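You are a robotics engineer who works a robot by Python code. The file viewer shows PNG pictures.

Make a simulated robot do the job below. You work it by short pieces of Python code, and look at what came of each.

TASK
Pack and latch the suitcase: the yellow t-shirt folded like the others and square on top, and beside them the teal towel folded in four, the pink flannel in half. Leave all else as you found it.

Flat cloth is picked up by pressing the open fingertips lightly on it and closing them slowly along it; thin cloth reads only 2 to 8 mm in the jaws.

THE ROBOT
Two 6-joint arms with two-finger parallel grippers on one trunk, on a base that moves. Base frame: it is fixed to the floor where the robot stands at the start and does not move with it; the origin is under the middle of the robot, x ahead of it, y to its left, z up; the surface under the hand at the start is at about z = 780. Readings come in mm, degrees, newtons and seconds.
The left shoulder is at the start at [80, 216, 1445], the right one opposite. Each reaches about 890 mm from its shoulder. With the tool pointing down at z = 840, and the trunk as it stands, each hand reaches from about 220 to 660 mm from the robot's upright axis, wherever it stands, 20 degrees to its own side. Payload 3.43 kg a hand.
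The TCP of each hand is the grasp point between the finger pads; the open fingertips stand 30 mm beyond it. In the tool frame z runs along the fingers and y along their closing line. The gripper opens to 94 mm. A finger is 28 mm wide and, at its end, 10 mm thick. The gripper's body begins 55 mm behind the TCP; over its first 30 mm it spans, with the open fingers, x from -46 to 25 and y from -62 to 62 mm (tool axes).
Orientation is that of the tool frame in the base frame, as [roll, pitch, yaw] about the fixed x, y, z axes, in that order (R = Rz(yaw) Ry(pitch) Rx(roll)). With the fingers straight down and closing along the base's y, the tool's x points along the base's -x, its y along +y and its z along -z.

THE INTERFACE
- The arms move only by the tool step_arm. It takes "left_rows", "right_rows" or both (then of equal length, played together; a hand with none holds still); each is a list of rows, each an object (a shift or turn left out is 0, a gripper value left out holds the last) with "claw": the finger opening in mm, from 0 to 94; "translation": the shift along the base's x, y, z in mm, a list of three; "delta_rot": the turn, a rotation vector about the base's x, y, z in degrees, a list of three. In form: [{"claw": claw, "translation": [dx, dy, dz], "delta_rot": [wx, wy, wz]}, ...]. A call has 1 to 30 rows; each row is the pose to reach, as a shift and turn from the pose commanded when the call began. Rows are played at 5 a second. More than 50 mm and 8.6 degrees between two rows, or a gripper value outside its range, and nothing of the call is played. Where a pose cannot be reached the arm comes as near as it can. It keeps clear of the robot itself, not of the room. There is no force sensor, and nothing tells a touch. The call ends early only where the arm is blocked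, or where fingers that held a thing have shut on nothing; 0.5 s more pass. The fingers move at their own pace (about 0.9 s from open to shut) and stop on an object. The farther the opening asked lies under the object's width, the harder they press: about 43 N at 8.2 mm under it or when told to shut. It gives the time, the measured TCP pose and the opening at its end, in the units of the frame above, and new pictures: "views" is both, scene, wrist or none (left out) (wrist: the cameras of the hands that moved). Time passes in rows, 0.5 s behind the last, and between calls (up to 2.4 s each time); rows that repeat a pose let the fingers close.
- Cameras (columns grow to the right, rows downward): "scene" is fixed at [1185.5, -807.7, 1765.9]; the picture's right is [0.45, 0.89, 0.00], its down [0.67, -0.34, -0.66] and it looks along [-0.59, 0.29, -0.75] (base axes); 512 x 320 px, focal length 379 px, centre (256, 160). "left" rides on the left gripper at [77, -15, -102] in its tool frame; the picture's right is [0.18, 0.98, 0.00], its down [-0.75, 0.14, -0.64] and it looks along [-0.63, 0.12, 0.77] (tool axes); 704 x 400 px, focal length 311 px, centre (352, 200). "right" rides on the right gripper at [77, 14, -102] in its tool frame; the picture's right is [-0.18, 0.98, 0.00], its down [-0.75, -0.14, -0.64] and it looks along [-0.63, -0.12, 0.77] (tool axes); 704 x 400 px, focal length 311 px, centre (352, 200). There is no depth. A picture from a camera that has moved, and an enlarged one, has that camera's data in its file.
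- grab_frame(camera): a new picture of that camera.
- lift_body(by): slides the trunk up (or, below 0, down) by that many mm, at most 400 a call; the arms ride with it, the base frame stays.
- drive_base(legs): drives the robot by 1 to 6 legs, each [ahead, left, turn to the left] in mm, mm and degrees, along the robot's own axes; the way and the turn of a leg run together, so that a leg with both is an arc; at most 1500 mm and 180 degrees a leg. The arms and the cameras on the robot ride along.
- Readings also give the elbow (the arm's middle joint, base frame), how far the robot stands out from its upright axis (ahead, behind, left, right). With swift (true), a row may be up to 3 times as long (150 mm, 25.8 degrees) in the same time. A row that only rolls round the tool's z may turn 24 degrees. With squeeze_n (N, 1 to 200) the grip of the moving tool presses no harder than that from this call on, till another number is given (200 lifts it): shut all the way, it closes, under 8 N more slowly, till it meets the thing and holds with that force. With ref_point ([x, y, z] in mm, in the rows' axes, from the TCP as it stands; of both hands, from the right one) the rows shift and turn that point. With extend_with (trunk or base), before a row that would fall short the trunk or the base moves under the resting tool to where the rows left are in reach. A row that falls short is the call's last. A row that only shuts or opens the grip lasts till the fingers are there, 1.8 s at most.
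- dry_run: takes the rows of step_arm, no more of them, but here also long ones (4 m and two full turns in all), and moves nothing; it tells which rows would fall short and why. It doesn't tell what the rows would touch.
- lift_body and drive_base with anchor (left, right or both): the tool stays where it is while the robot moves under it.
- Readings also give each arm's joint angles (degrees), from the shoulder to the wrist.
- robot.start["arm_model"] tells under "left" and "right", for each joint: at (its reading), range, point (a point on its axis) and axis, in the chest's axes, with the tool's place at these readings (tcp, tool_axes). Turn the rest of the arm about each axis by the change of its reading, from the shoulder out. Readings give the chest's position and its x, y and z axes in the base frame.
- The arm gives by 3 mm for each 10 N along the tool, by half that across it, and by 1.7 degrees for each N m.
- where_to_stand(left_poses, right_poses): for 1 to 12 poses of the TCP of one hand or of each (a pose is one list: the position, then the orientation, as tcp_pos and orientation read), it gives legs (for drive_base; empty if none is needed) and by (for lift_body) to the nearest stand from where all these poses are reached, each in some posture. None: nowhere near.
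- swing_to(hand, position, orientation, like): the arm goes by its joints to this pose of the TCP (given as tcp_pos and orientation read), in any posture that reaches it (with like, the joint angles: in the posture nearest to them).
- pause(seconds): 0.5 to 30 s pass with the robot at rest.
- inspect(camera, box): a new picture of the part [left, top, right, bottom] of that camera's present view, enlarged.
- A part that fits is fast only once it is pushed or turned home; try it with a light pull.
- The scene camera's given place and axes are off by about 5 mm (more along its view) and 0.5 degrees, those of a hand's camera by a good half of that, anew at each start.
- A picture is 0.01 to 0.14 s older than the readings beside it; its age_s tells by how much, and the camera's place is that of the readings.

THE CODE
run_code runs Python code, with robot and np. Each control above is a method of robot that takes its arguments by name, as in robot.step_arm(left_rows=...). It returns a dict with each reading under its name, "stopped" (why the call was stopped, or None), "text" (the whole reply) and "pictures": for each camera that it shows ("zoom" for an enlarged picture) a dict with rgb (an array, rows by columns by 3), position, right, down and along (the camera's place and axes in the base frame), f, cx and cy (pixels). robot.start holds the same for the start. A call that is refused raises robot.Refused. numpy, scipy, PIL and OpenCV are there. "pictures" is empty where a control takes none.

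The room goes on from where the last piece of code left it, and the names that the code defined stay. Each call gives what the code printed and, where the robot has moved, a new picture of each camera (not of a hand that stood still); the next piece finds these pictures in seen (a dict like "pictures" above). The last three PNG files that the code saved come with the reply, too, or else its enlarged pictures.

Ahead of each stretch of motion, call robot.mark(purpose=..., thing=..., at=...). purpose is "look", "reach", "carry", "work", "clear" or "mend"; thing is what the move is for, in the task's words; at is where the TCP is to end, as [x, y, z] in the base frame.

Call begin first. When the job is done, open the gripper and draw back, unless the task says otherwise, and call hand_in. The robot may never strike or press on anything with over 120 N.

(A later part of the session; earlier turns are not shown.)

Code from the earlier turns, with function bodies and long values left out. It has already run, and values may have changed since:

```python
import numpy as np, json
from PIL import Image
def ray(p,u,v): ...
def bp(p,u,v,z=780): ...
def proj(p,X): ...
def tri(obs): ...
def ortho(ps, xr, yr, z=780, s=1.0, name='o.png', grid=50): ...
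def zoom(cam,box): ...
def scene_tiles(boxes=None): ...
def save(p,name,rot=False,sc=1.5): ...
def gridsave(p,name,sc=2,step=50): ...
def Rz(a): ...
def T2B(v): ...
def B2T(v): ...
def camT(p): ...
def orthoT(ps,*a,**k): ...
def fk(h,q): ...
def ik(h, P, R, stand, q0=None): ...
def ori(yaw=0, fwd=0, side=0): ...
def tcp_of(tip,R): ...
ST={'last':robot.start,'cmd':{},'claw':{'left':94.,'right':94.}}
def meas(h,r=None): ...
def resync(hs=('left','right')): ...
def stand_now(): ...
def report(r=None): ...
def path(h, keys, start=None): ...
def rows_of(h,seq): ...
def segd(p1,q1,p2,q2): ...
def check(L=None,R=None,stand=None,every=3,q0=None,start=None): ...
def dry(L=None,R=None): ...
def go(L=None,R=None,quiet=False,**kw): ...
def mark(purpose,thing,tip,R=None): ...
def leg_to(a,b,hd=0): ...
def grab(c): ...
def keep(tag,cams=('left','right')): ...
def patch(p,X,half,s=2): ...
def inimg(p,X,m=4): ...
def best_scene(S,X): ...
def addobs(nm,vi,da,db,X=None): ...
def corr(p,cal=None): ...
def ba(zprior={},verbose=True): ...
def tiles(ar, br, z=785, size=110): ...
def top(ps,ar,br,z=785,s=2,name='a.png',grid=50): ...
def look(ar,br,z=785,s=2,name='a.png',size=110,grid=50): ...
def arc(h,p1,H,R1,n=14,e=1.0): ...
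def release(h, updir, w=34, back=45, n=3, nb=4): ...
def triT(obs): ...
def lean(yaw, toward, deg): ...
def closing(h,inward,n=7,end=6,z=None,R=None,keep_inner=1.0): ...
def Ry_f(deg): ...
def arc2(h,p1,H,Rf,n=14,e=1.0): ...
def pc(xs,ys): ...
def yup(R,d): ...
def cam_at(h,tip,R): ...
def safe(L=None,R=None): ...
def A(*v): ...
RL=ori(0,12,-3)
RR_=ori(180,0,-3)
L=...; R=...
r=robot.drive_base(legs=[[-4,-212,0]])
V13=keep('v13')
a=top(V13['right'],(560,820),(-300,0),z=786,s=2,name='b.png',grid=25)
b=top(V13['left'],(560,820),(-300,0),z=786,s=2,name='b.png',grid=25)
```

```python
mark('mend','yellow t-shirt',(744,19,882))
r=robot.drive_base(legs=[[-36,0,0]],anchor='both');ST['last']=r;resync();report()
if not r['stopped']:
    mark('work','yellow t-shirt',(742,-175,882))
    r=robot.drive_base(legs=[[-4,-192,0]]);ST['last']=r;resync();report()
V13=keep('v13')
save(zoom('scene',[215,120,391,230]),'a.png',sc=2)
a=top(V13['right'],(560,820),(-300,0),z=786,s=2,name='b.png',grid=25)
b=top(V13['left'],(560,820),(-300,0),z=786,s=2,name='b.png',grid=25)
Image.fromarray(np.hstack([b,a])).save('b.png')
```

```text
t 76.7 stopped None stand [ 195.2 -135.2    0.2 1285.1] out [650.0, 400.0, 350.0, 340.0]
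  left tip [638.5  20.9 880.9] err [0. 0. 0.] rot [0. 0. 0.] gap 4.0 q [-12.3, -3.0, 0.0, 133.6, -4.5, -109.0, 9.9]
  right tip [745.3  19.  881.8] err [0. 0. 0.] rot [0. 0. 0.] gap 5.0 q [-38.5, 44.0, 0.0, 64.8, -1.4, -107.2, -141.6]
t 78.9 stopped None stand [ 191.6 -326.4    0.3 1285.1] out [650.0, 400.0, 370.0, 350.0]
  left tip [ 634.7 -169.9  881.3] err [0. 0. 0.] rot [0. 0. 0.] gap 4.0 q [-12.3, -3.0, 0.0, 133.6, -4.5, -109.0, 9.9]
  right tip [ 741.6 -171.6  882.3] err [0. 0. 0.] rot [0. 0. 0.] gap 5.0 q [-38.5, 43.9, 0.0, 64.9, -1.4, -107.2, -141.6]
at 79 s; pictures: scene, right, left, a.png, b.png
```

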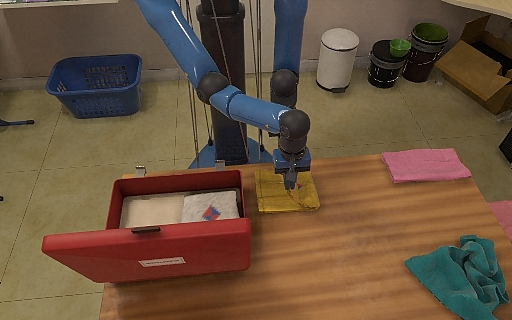

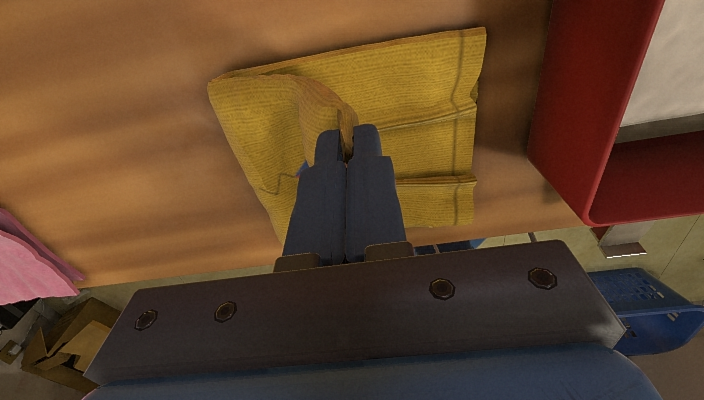

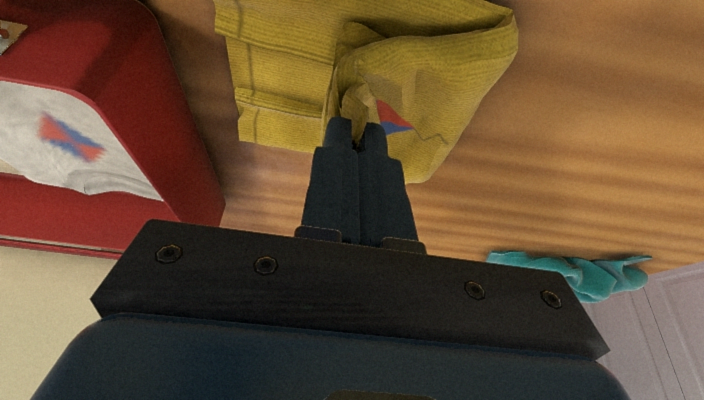

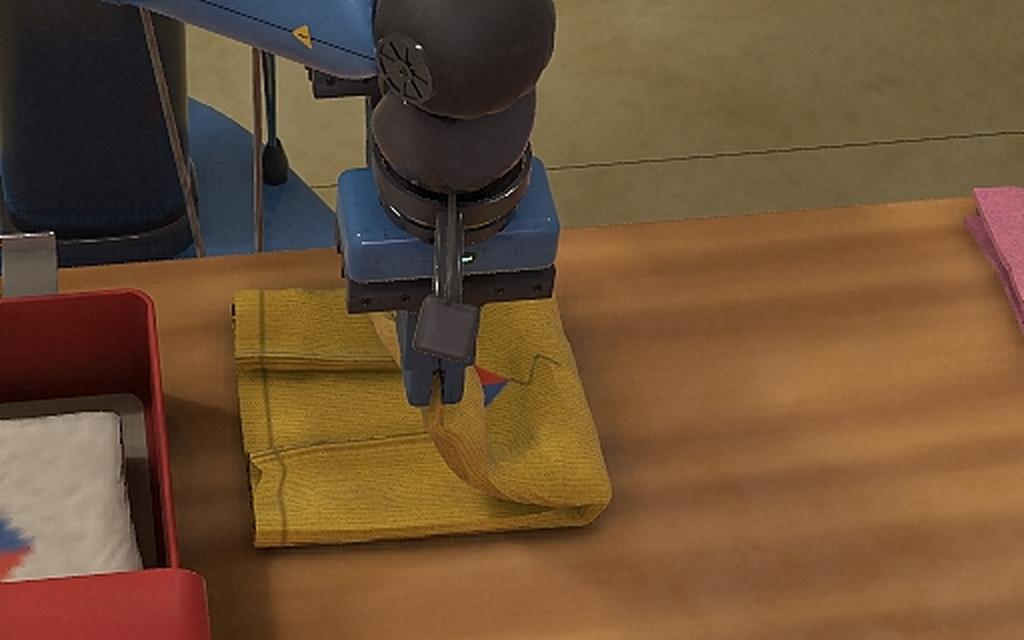

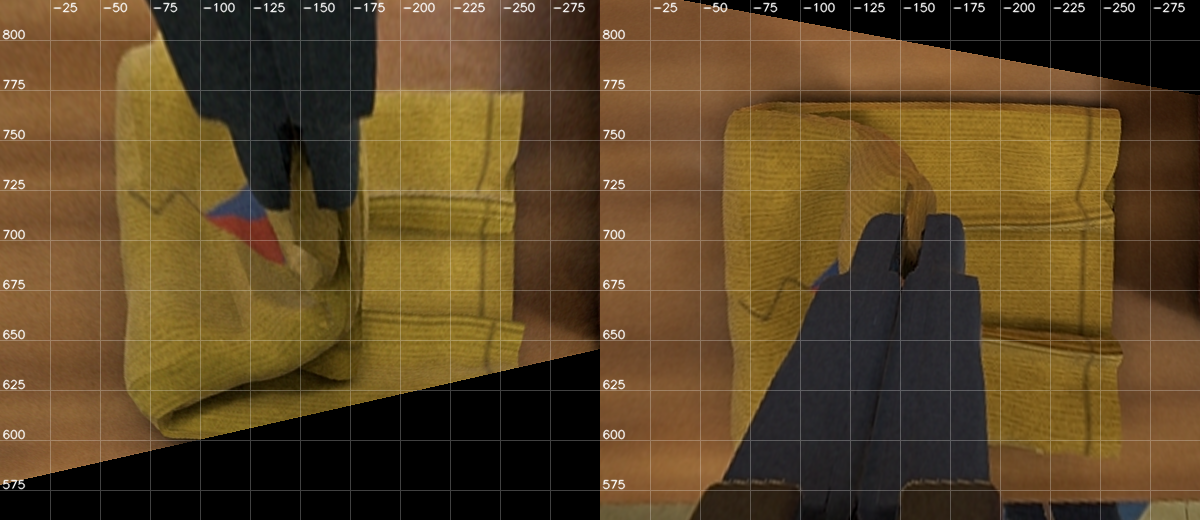

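```python
L=path('left',[(3,(632,-198,852),ori(0,22,4),0),(4,(630,-214,810),ori(0,20,10),0)])
R=path('right',[(3,(739,-199,852),ori(180,0,4),0),(4,(737,-215,809),ori(180,0,10),0)])
check(L,R,every=0)
if safe(L,R):
    mark('work','yellow t-shirt',R[-1][0],R[-1][1])
    go(L,R)
    V14=keep('v14')
    save(zoom('scene',[235,150,345,219]),'a.png',sc=2)
    save(zoom('right',[140,20,520,236]),'b.png');save(zoom('left',[200,20,580,236]),'c.png')
```

```text
left rows 7 max step [15.3  1.6] unreached [] qmin [ -27.   -4.  120.  -18. -107.   12.] qmax [ -16.   -4.  132.   -7. -102.   21.] max dq 3.0
right rows 7 max step [15.2  1.5] unreached [] qmin [ -37.   33.   67.    0. -107. -147.] qmax [ -31.   42.   71.    9.  -98. -143.] max dq 2.0
arm axis clearance 100
t 80.9 stopped None stand [ 191.6 -326.2    0.3 1285.2] out [650.0, 400.0, 370.0, 350.0]
  left tip [ 630.1 -213.5  810.6] err [0.1 0.5 0.6] rot [-0.1 -0.4  0.1] gap 4.0 q [-27.5, -4.0, 0.0, 120.1, -18.3, -101.5, 21.3]
  right tip [ 736.9 -215.   808.7] err [-0.1  0.  -0.3] rot [ 0.1  0.1 -0. ] gap 4.7 q [-31.2, 32.9, 0.0, 70.8, 8.8, -98.4, -146.8]
at 82 s; pictures: scene, right, left, a.png, b.png, c.png
```

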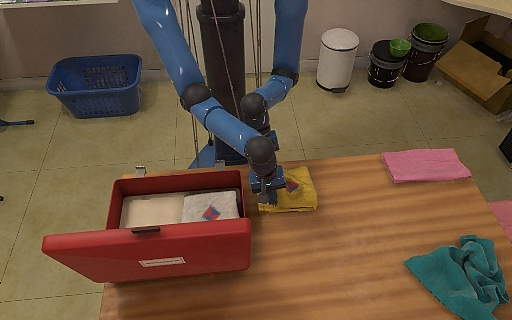

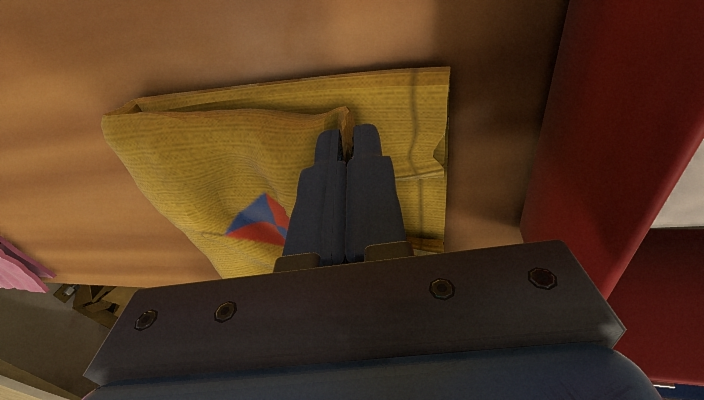

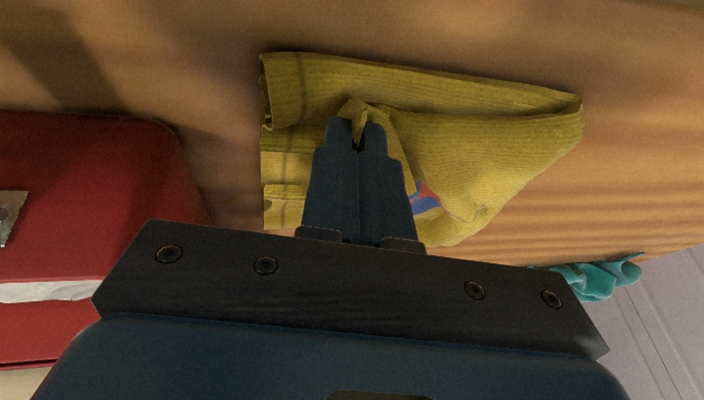

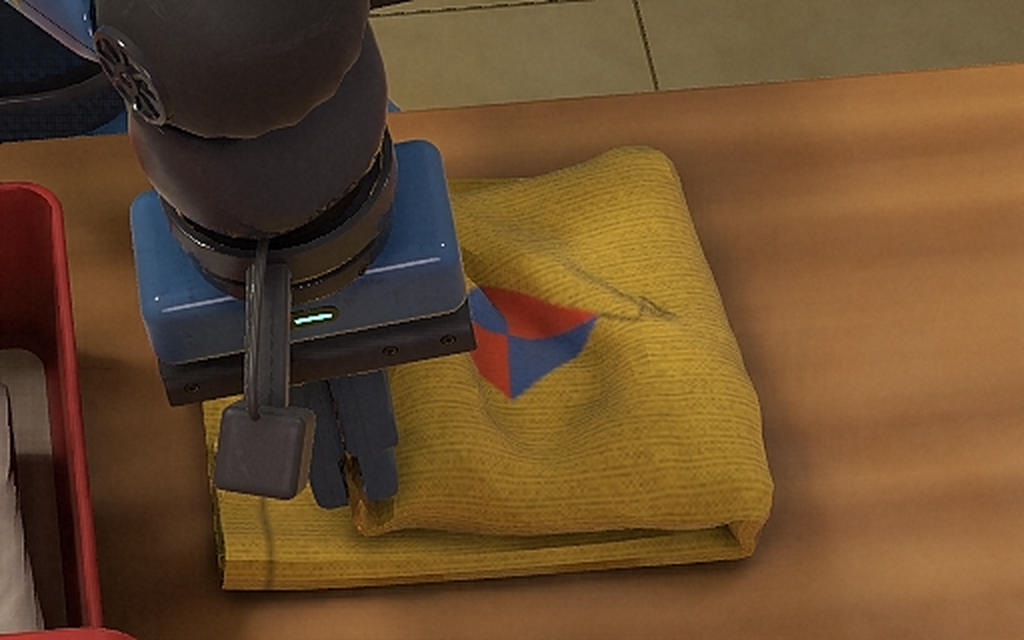

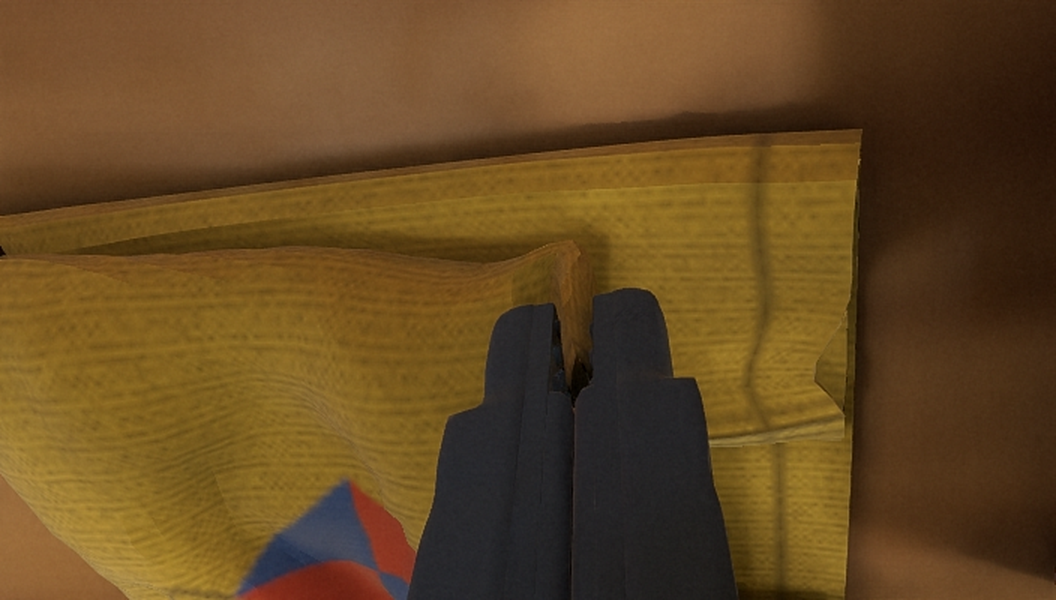

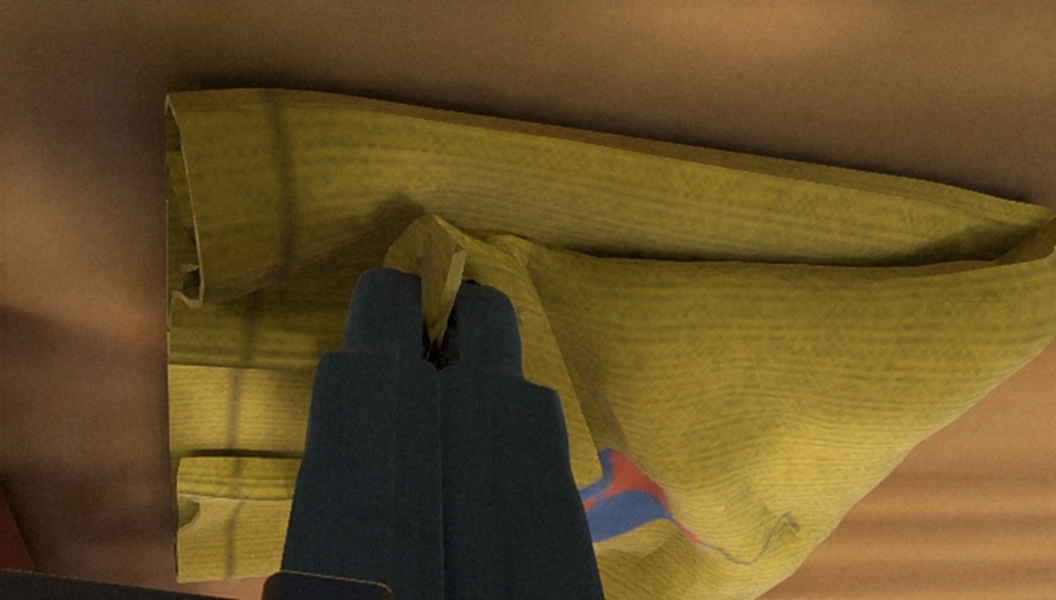

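```python
pL,RLe=ST['cmd']['left'];pR,RRe=ST['cmd']['right']
L=path('left',[(1,pL,RLe,14),(4,pL+[0,-21,2],ori(0,22,6),46)],start=(pL,RLe,4))
R=path('right',[(1,pR,RRe,14),(4,pR+[0,-21,2],ori(180,0,6),46)],start=(pR,RRe,4))
check(L,R,every=0)
if safe(L,R):
    go(L,R)
    save(zoom('right',[140,20,520,236]),'b.png');save(zoom('left',[200,20,580,236]),'c.png')
```

```text
left rows 5 max step [8.1 1.1] unreached [] qmin [ -29.   -5.  120.  -18. -102.   21.] qmax [-27.  -4. 121. -16. -99.  24.] max dq 1.0
right rows 5 max step [8.1 1. ] unreached [] qmin [ -31.   33.   70.    5. -102. -148.] qmax [ -31.   33.   72.    9.  -98. -147.] max dq 1.0
arm axis clearance 100
t 86.4 stopped None stand [ 191.6 -326.1    0.3 1285.1] out [650.0, 400.0, 370.0, 350.0]
  left tip [ 629.4 -234.4  812. ] err [-0.6  0.6  0. ] rot [0.1 0.1 0.3] gap 46.1 q [-29.0, -4.5, 0.0, 120.8, -15.9, -99.3, 24.0]
  right tip [ 737.1 -236.   810.7] err [ 0.1  0.  -0.3] rot [ 0.2  0.2 -0.1] gap 46.1 q [-30.8, 32.6, 0.0, 72.1, 5.5, -101.6, -147.6]
at 86 s; pictures: scene, right, left, b.png, c.png
```

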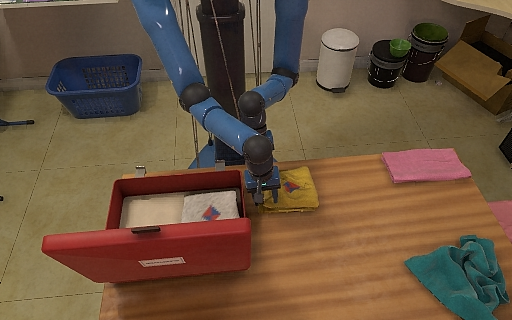

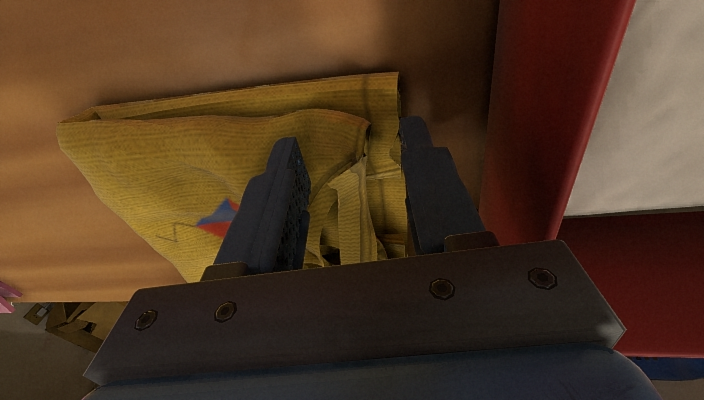

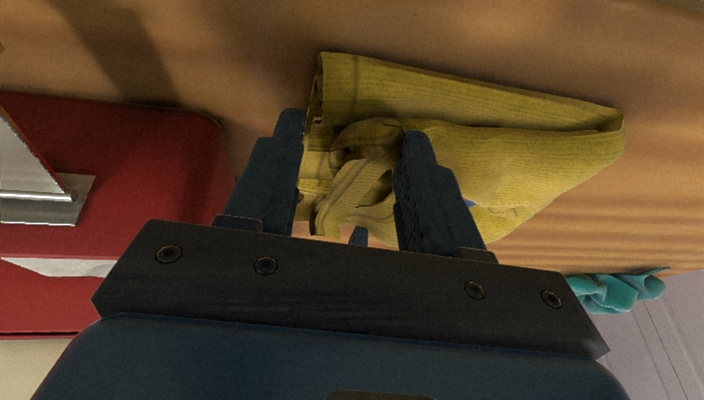

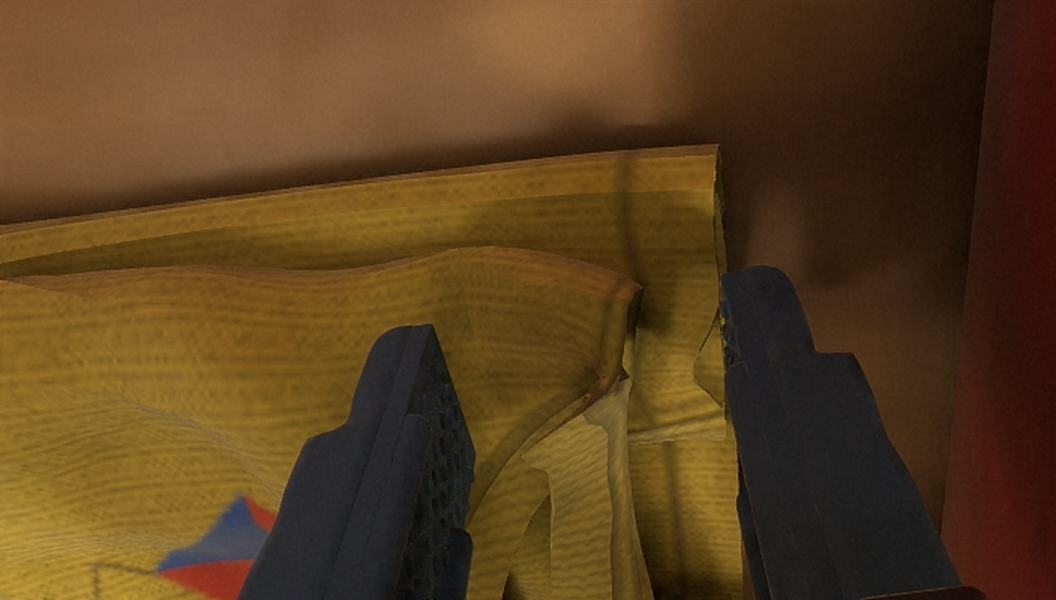

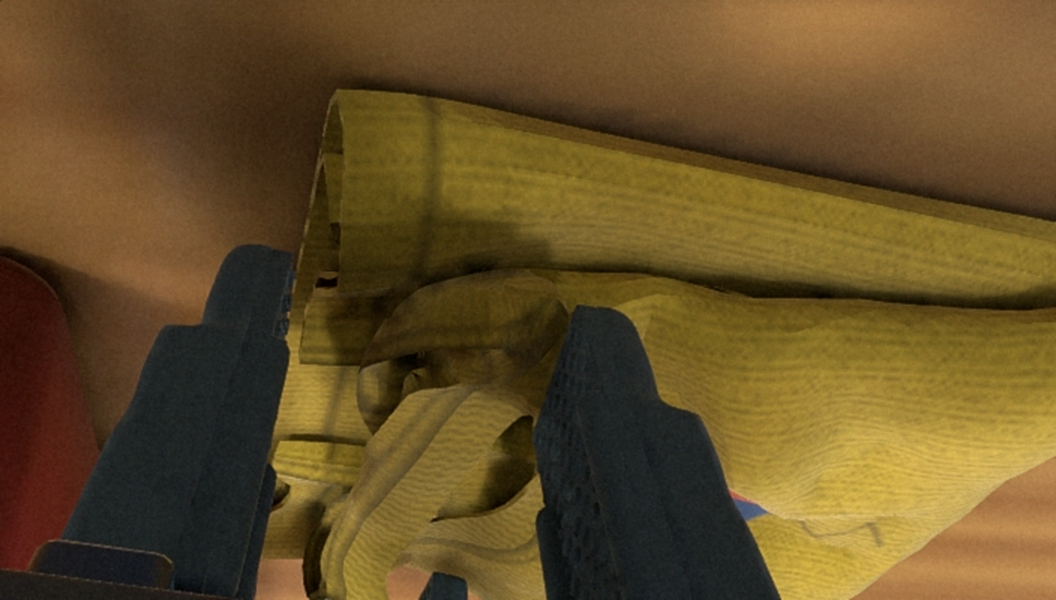

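```python
pL,RLe=ST['cmd']['left'];pR,RRe=ST['cmd']['right']
L=path('left',[(3,pL+[-2,-6,42],ori(0,24,2),46),(8,(655,-85,865),ori(0,22,-3),70)])
R=path('right',[(3,pR+[0,-6,42],ori(180,2,2),46),(8,pR+[0,-4,50],ori(180,2,2),46)])
check(L,R,every=0)
print(safe(L,R))
```

```text
left rows 11 max step [34.5  1.5] unreached [] qmin [ -29.   -5.  124.  -15. -105.   -5.] qmax [   7.   -2.  131.    6. -101.   24.] max dq 7.0
right rows 11 max step [18.4  1.5] unreached [] qmin [ -32.   33.   75.    1. -110. -147.] qmax [ -31.   34.   79.    4. -105. -147.] max dq 3.0
arm axis clearance 101
True
at 86 s; pictures: scene
```

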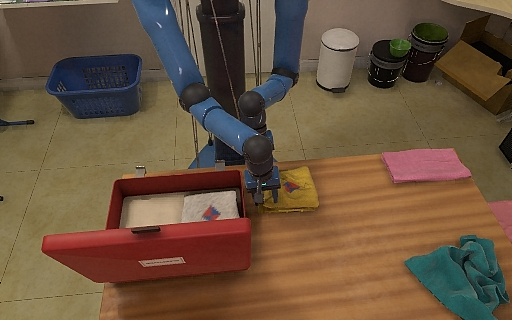

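```python
mark('clear','yellow t-shirt',L[-1][0],L[-1][1])
go(L,R)
V15=keep('v15')
save(zoom('scene',[235,150,345,219]),'a.png',sc=2)
zr=zoom('right',[200,60,460,208]);zr['cam']='right';gridsave(zr,'b.png',1.5)
zl=zoom('left',[60,0,440,216]);zl['cam']='left';gridsave(zl,'c.png',1.5)
```

```text
t 89.2 stopped None stand [ 191.3 -326.     0.3 1285.1] out [640.0, 400.0, 370.0, 350.0]
  left tip [654.8 -84.2 864.9] err [-0.2  0.8 -0.1] rot [-0.   0.1 -0. ] gap 69.8 q [7.0, -2.2, 0.0, 129.1, 5.8, -105.4, -4.7]
  right tip [ 737.  -239.7  860.8] err [ 0.   0.3 -0.2] rot [-0.1 -0.1  0. ] gap 46.1 q [-32.5, 34.4, 0.0, 78.3, 0.5, -110.0, -147.0]
at 89 s; pictures: scene, right, left, a.png, b.png, c.png
```

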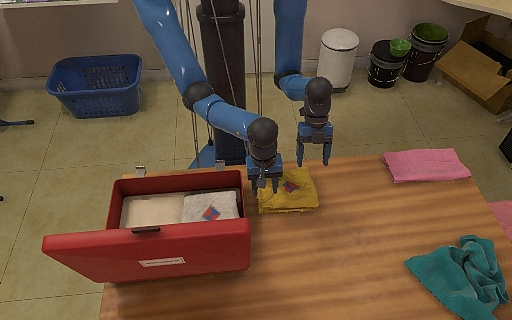

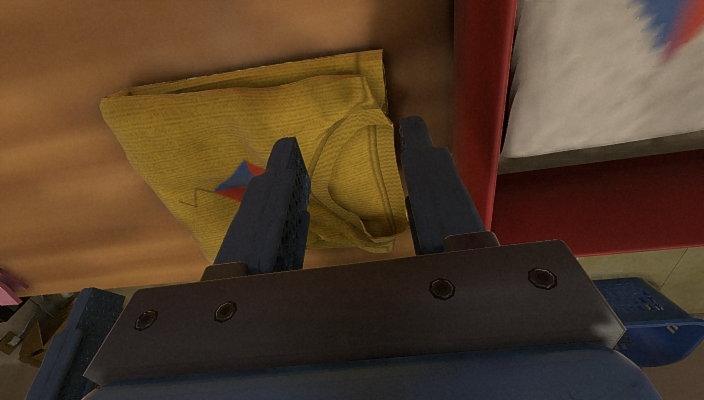

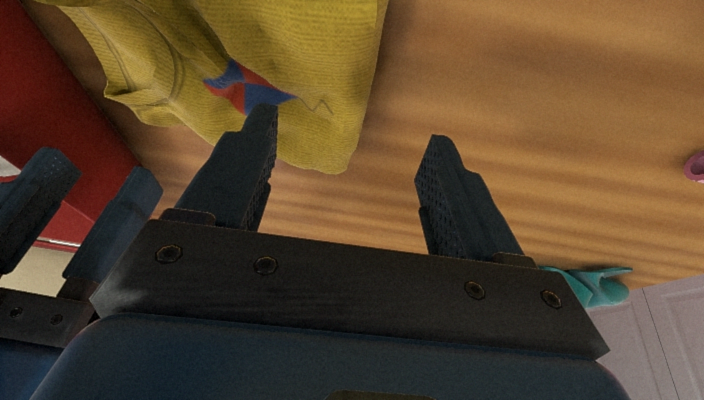

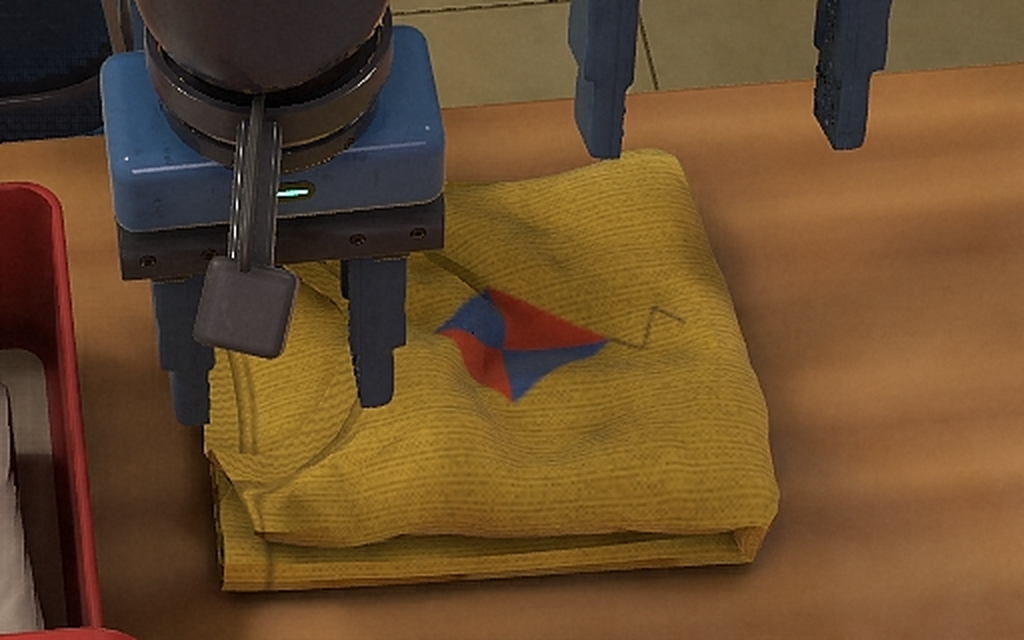

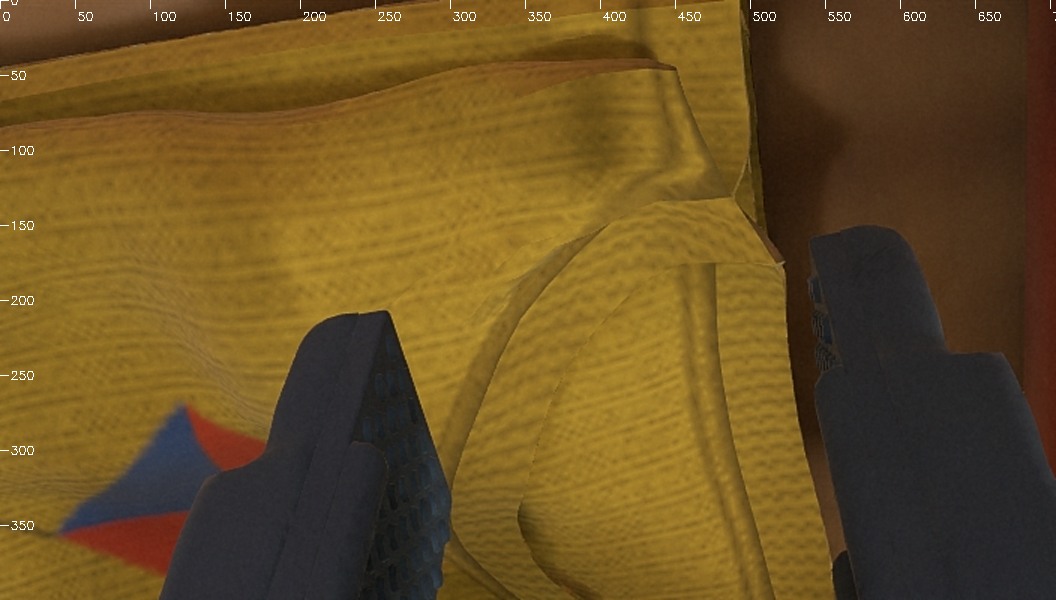

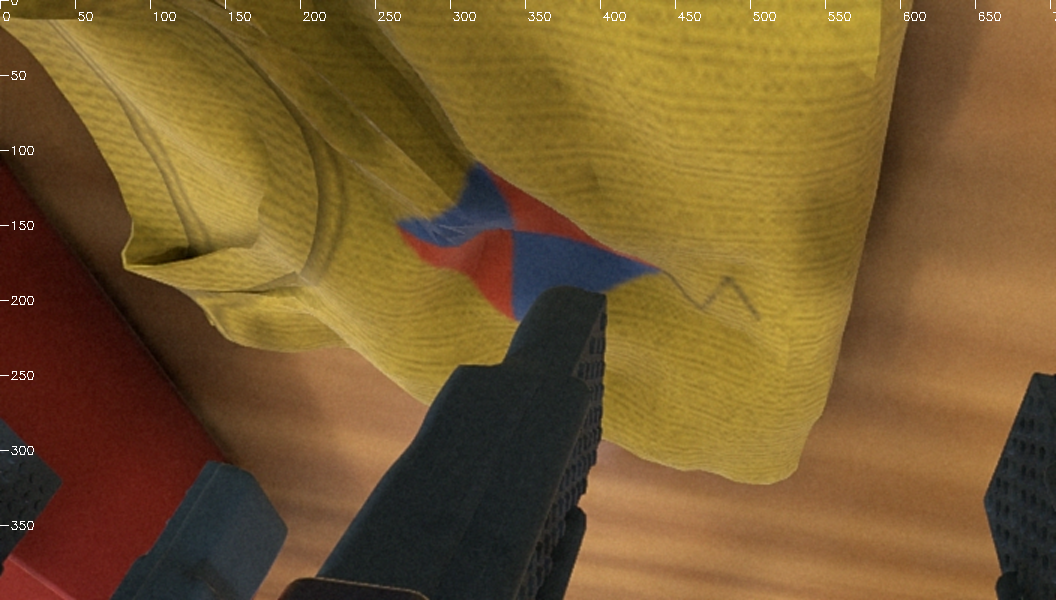

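```python
top([V15['left']],(580,800),(-200,-20),z=800,s=3,name='a.png',grid=25)
R=path('right',[(3,(740,-255,900),ori(165,8,0),46),(11,(770,-600,910),ori(90,8,0),46)])
L=path('left',[(4,(655,-85,865),ori(0,22,-3),70),(6,(683,-92,845),ori(0,8,-7),70)])
check(L,R,every=0)
if safe(L,R):
    mark('reach','yellow t-shirt',(683,-92,786))
    go(L,R)
    V16=keep('v16')
    SS=look((560,800),(-290,-30),z=800,s=3,name='b.png',grid=25,size=86)
    top([V16['left']],(580,800),(-200,-20),z=800,s=3,name='a.png',grid=25)
```

```text
left rows 10 max step [10.   2.4] unreached [(9, np.float64(1.9))] qmin [   7.   -2.  114.    6. -115.   -4.] qmax [   7.    9.  129.    9. -105.   -3.] max dq 3.0
right rows 14 max step [50.6  6.8] unreached [(4, np.float64(2.1)), (5, np.float64(5.6)), (6, np.float64(9.1)), (7, np.float64(12.5)), (8, np.float64(15.4)), (9, np.float64(17.6)), (10, np.float64(19.1)), (11, np.float64(19.6)), (12, np.float64(19.0)), (13, np.float64(16.9))] qmin [ -33.   23.   82.   -5. -115. -142.] qmax [   8.   34.  105.    1. -112.  -97.] max dq 6.0
arm axis clearance 178
Traceback (most recent call last):
  File "code51", line 6, in <module>
    if safe(L,R):
       ~~~~^^^^^
  File "code37", line 13, in safe
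    t=robot.dry_run(**kw)['text'];ok='every row is in reach' in t
      ~~~~~~~~~~~~~^^^^^^
Refused: give rows for one hand, or as many for the one as for the other
at 89 s; pictures: a.png
```

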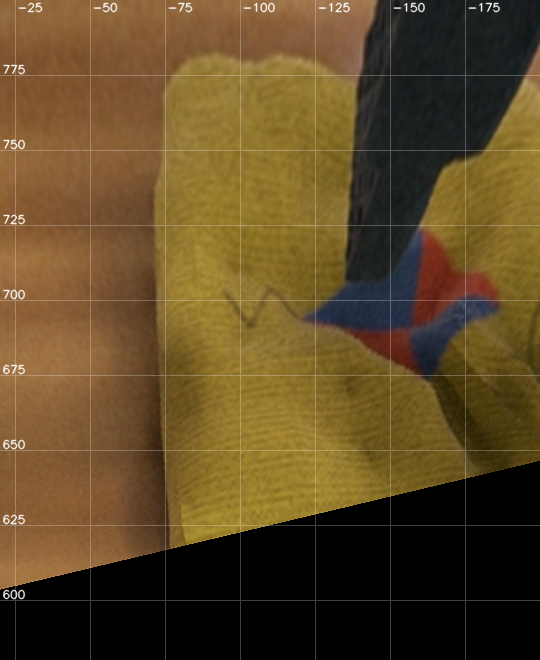

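```python
def pad(L,R):
    n=max(len(L or []),len(R or []))
    return (L+[L[-1]]*(n-len(L)) if L else None),(R+[R[-1]]*(n-len(R)) if R else None)
def safe(L=None,R=None):
    L,R=pad(L,R);kw={}
    for h,s in(('left',L),('right',R)):
        if s: kw[h+'_rows']=rows_of(h,s if len(s)<=30 else s[(len(s)-1)%2::2][:30])
    t=robot.dry_run(**kw)['text'];ok='every row is in reach' in t
    if not ok: print('DRY:',t[:700])
    return ok
mark('reach','yellow t-shirt',(683,-92,786))
r=robot.lift_body(by=180,anchor='left');ST['last']=r;resync();report()
R=path('right',[(12,(770,-610,1010),ori(90,8,0),46)])
L=path('left',[(3,None,None,70),(6,(683,-97,845),ori(0,0,-7),70)])
L,R=pad(L,R);check(L,R,every=0)
if safe(L,R):
    go(L,R)
    V16=keep('v16')
    SS=look((560,800),(-290,-30),z=800,s=3,name='b.png',grid=25,size=86)
    top([V16['right']],(630,960),(-700,-280),z=820,s=2,name='a.png',grid=25)
```

```text
t 92.3 stopped None stand [ 191.5 -325.8    0.3 1465.6] out [640.0, 400.0, 370.0, 350.0]
  left tip [655.3 -84.3 864.5] err [0. 0. 0.] rot [0. 0. 0.] gap 69.8 q [6.8, -8.9, 0.0, 102.1, 5.8, -71.8, -7.9]
  right tip [ 737.  -238.9 1040. ] err [0. 0. 0.] rot [0. 0. 0.] gap 46.1 q [-32.6, 34.4, 0.0, 78.2, 0.5, -109.8, -147.0]
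left rows 12 max step [11.1  3.7] unreached [] qmin [  5.  -9.  80.   6. -91.  -8.] qmax [  7.  10. 102.   7. -72.  -6.] max dq 6.0
right rows 12 max step [31.2  7.5] unreached [] qmin [ -30.   20.   82.    1. -112. -142.] qmax [   9.   32.   97.    1. -107.  -98.] max dq 4.0
arm axis clearance 239
t 95.2 stopped None stand [ 192.1 -326.6    0.3 1465.4] out [610.0, 400.0, 370.0, 390.0]
  left tip [683.2 -97.7 845. ] err [ 0.2 -0.7  0. ] rot [-0.2 -0.2  0.2] gap 69.8 q [5.5, 9.5, 0.0, 80.8, 7.2, -90.7, -5.6]
  right tip [ 770.7 -612.  1011. ] err [ 0.7 -2.   1. ] rot [ 0.1 -0.1 -0. ] gap 46.1 q [9.0, 21.5, 0.0, 93.9, 1.4, -107.3, -98.2]
at 95 s; pictures: scene, right, left, b.png, a.png
```

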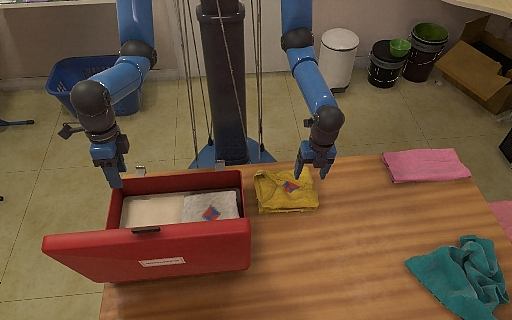

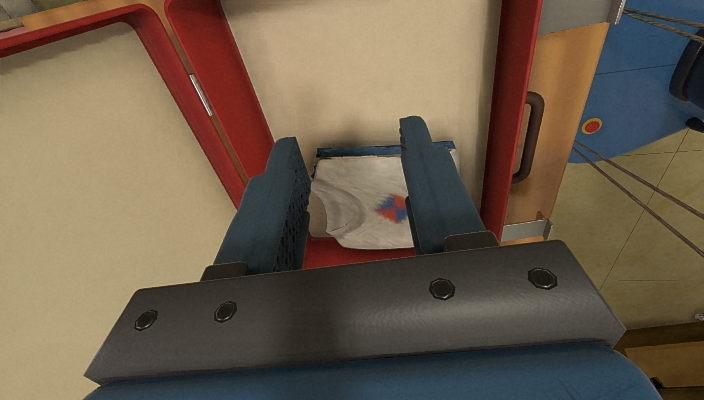

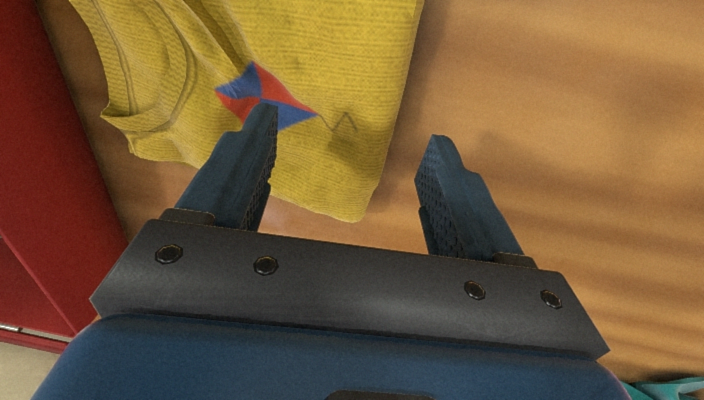

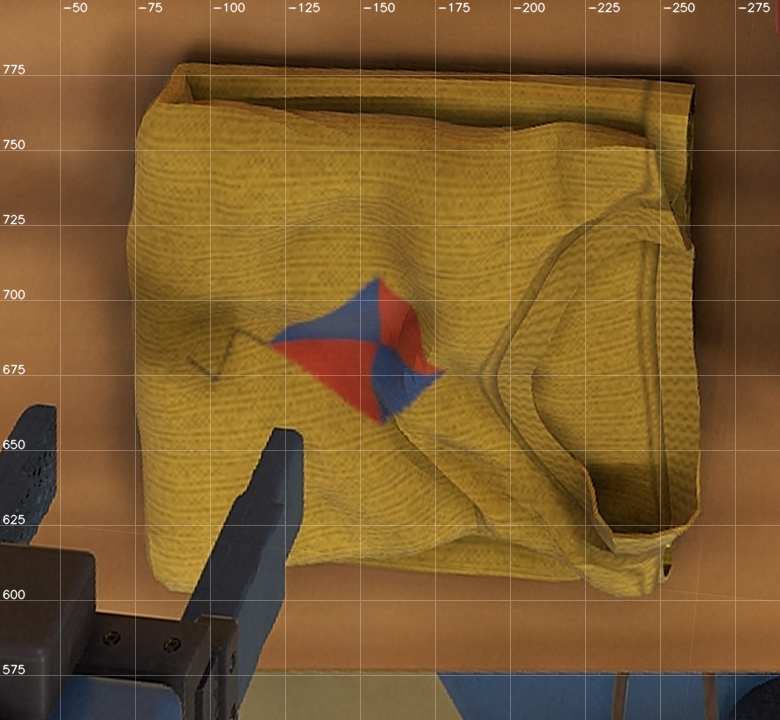

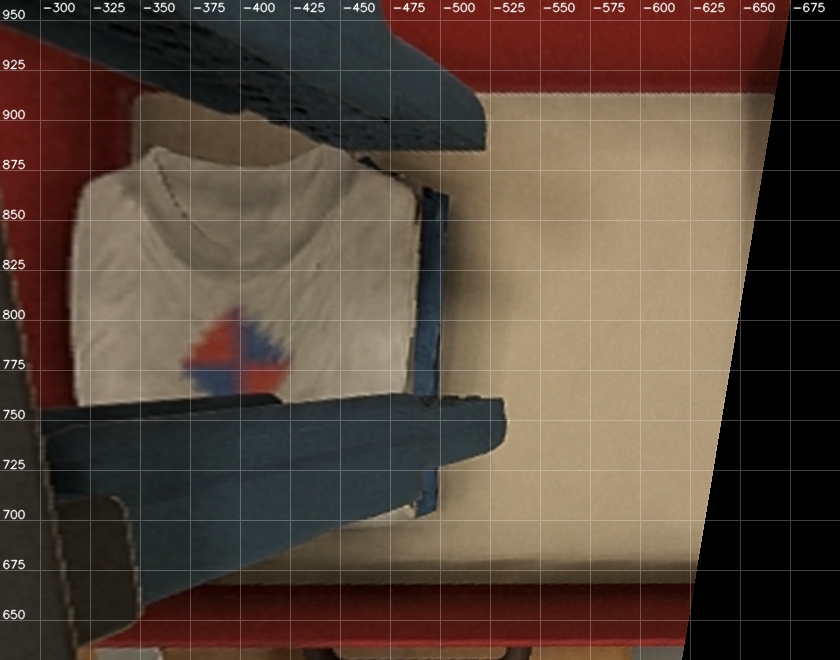

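```python
RL=ori(0,0,-5)
L=path('left',[(3,(686,-93,795),RL,60),(2,(686,-93,782.5),RL,60)])
if safe(L):
    go(L)
    save(zoom('left',[200,20,520,202]),'a.png')
    mark('work','yellow t-shirt',(686,-119,783))
    L=closing('left',(0,-1,0),n=7,end=9,z=781.5)
    go(L,squeeze_n=25)
    save(zoom('left',[200,20,520,202]),'b.png');save(zoom('scene',[245,150,345,213]),'c.png',sc=2)
```

```text
t 96.5 stopped None stand [ 191.  -326.3    0.3 1465.5] out [610.0, 400.0, 370.0, 390.0]
  left tip [686.3 -93.7 785.1] err [ 0.3 -0.7  2.6] rot [-0.5 -0.1  0.1] gap 60.8 q [5.0, 12.4, 0.0, 65.9, 5.6, -78.7, -6.3]
  right tip [ 769.5 -610.8 1010.8] err [-0.5 -0.8  0.8] rot [ 0.1 -0.1 -0. ] gap 46.1 q [8.9, 21.4, 0.0, 93.9, 1.4, -107.3, -98.1]
t 99.1 stopped None stand [ 189.8 -326.2    0.3 1465.5] out [610.0, 400.0, 370.0, 390.0]
  left tip [ 687.3 -117.6  786.6] err [1.3 0.9 5.1] rot [ 0.  -0.5  0.2] gap 7.9 q [1.5, 12.1, 0.0, 66.6, 5.2, -78.4, -2.7]
  right tip [ 768.7 -610.7 1011.4] err [-1.3 -0.7  1.4] rot [ 0.1 -0.1 -0. ] gap 46.1 q [8.9, 21.4, 0.0, 93.9, 1.4, -107.3, -98.1]
at 99 s; pictures: scene, left, a.png, b.png, c.png
```

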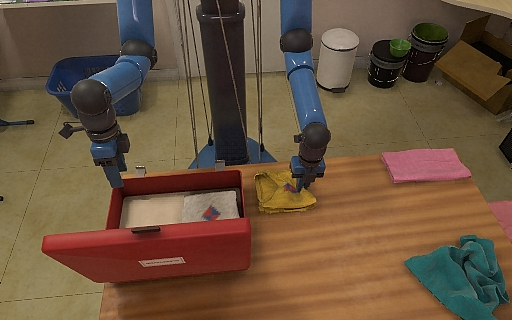

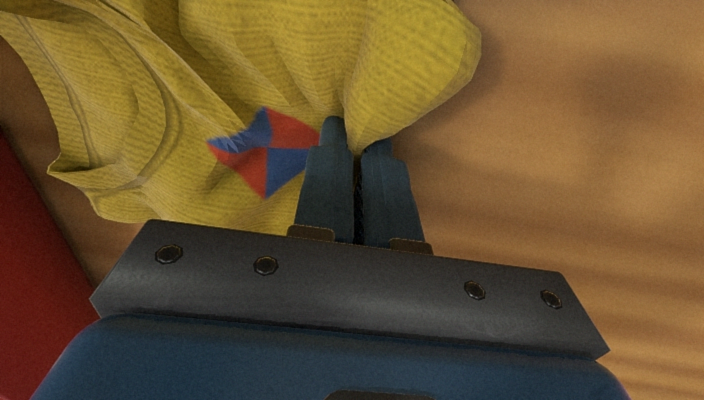

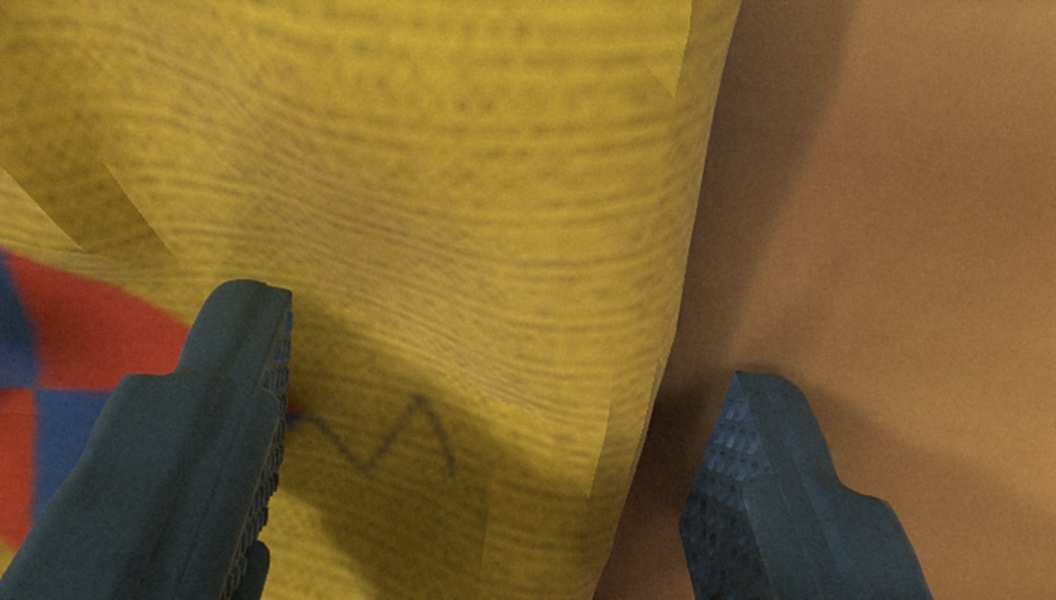

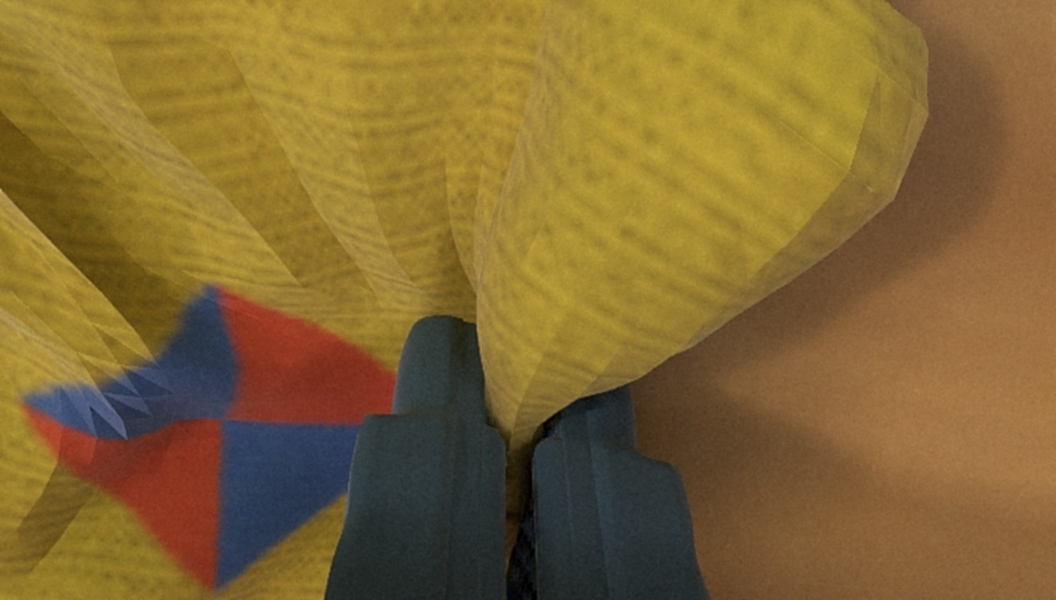

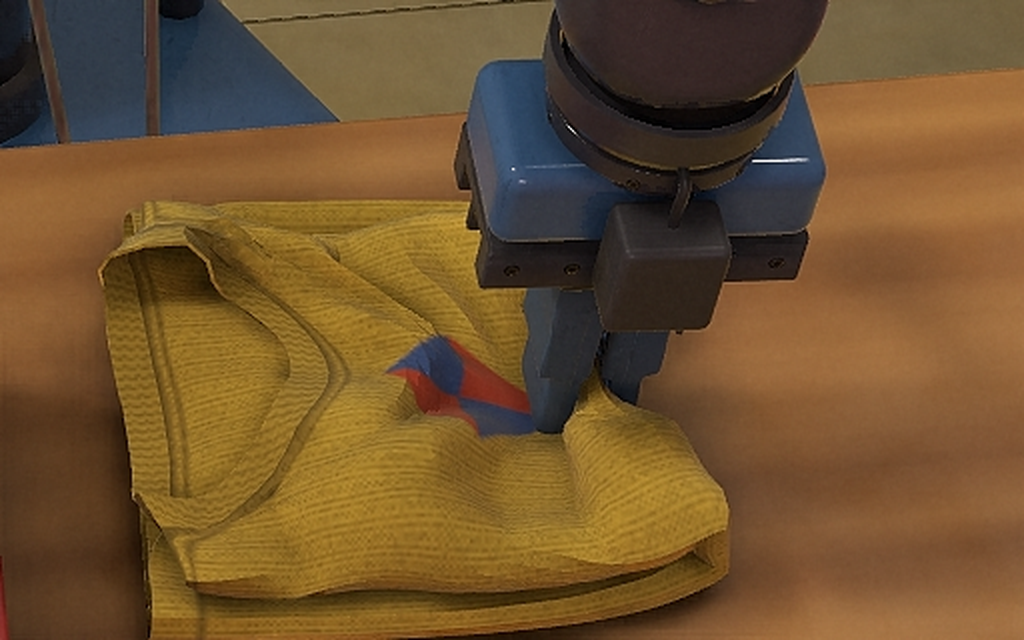

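```python
L=path('left',[(4,(686,-125,840),ori(0,0,-8),0),(5,(690,-145,930),ori(10,3,-12),0),(6,(715,-165,1040),ori(45,16,-12),0)])
check(L,every=0)
if safe(L):
    mark('carry','yellow t-shirt',(735,-402,838))
    go(L)
    save(zoom('scene',[230,60,390,160]),'c.png',sc=2)
```

```text
left rows 15 max step [19.2  6. ] unreached [] qmin [  -1.    8.   68.    6. -107.   -3.] qmax [  2.  12. 114.  14. -81.  51.] max dq 7.0
t 102.7 stopped None stand [ 191.8 -325.9    0.3 1465.4] out [610.0, 400.0, 370.0, 390.0]
  left tip [ 715.1 -165.4 1040.3] err [ 0.1 -0.4  0.3] rot [ 0.1 -0.2  0.2] gap 6.8 q [-1.5, 9.4, 0.0, 114.7, 11.8, -107.0, 51.5]
  right tip [ 770.1 -610.7 1010.6] err [ 0.1 -0.7  0.6] rot [ 0.1 -0.1 -0. ] gap 46.1 q [8.9, 21.4, 0.0, 93.9, 1.4, -107.3, -98.1]
at 103 s; pictures: scene, left, c.png
```

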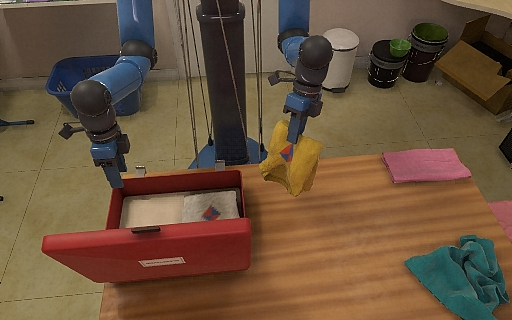

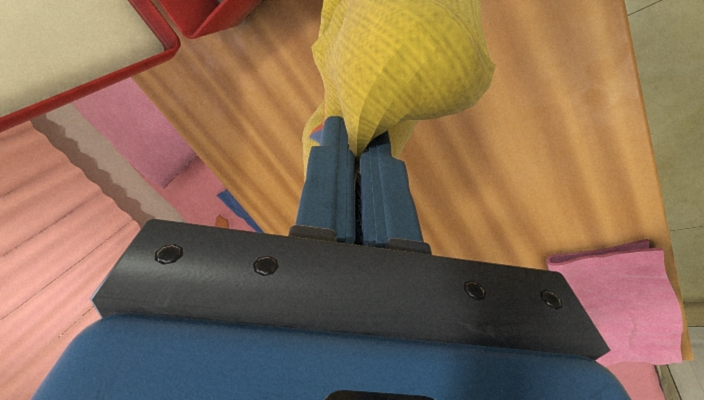

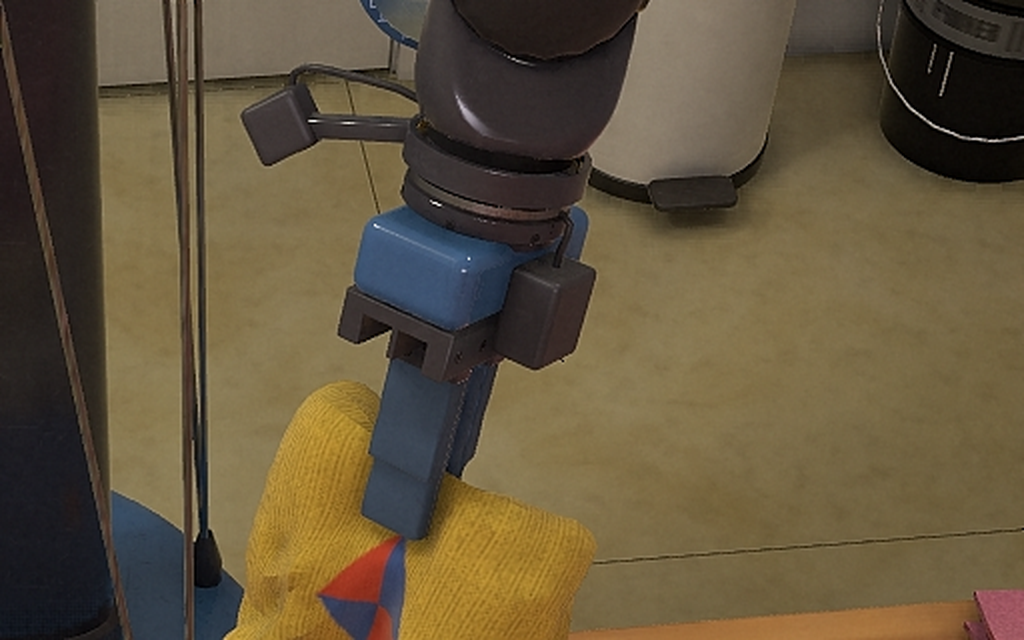

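```python
L=path('left',[(4,(745,-250,1048),ori(70,26,-6),0),(7,(770,-402,1020),ori(90,35,0),0)])
check(L,every=0)
if safe(L):
    go(L)
    V17=keep('v17')
    zs=zoom('scene',[130,90,306,200]);zs['cam']='scene';gridsave(zs,'a.png',2)
    gridsave(V17['right'],'b.png',2)
```

```text
left rows 11 max step [23.8  6.4] unreached [] qmin [ -39.    9.   91.  -21. -104.   60.] qmax [ -5.  20. 115.   9. -82. 126.] max dq 9.0
t 107.1 stopped None stand [ 191.7 -326.6    0.3 1465.4] out [610.0, 400.0, 370.0, 390.0]
  left tip [ 769.6 -402.3 1020.4] err [-0.4 -0.3  0.4] rot [ 0.2 -0.2  0.1] gap 6.8 q [-39.1, 19.6, 0.0, 90.9, -21.5, -82.3, 126.4]
  right tip [ 770.  -611.2 1010.5] err [-0.  -1.2  0.5] rot [ 0.1 -0.1 -0. ] gap 46.1 q [8.9, 21.4, 0.0, 93.9, 1.4, -107.3, -98.1]
at 107 s; pictures: scene, left, a.png, b.png
```

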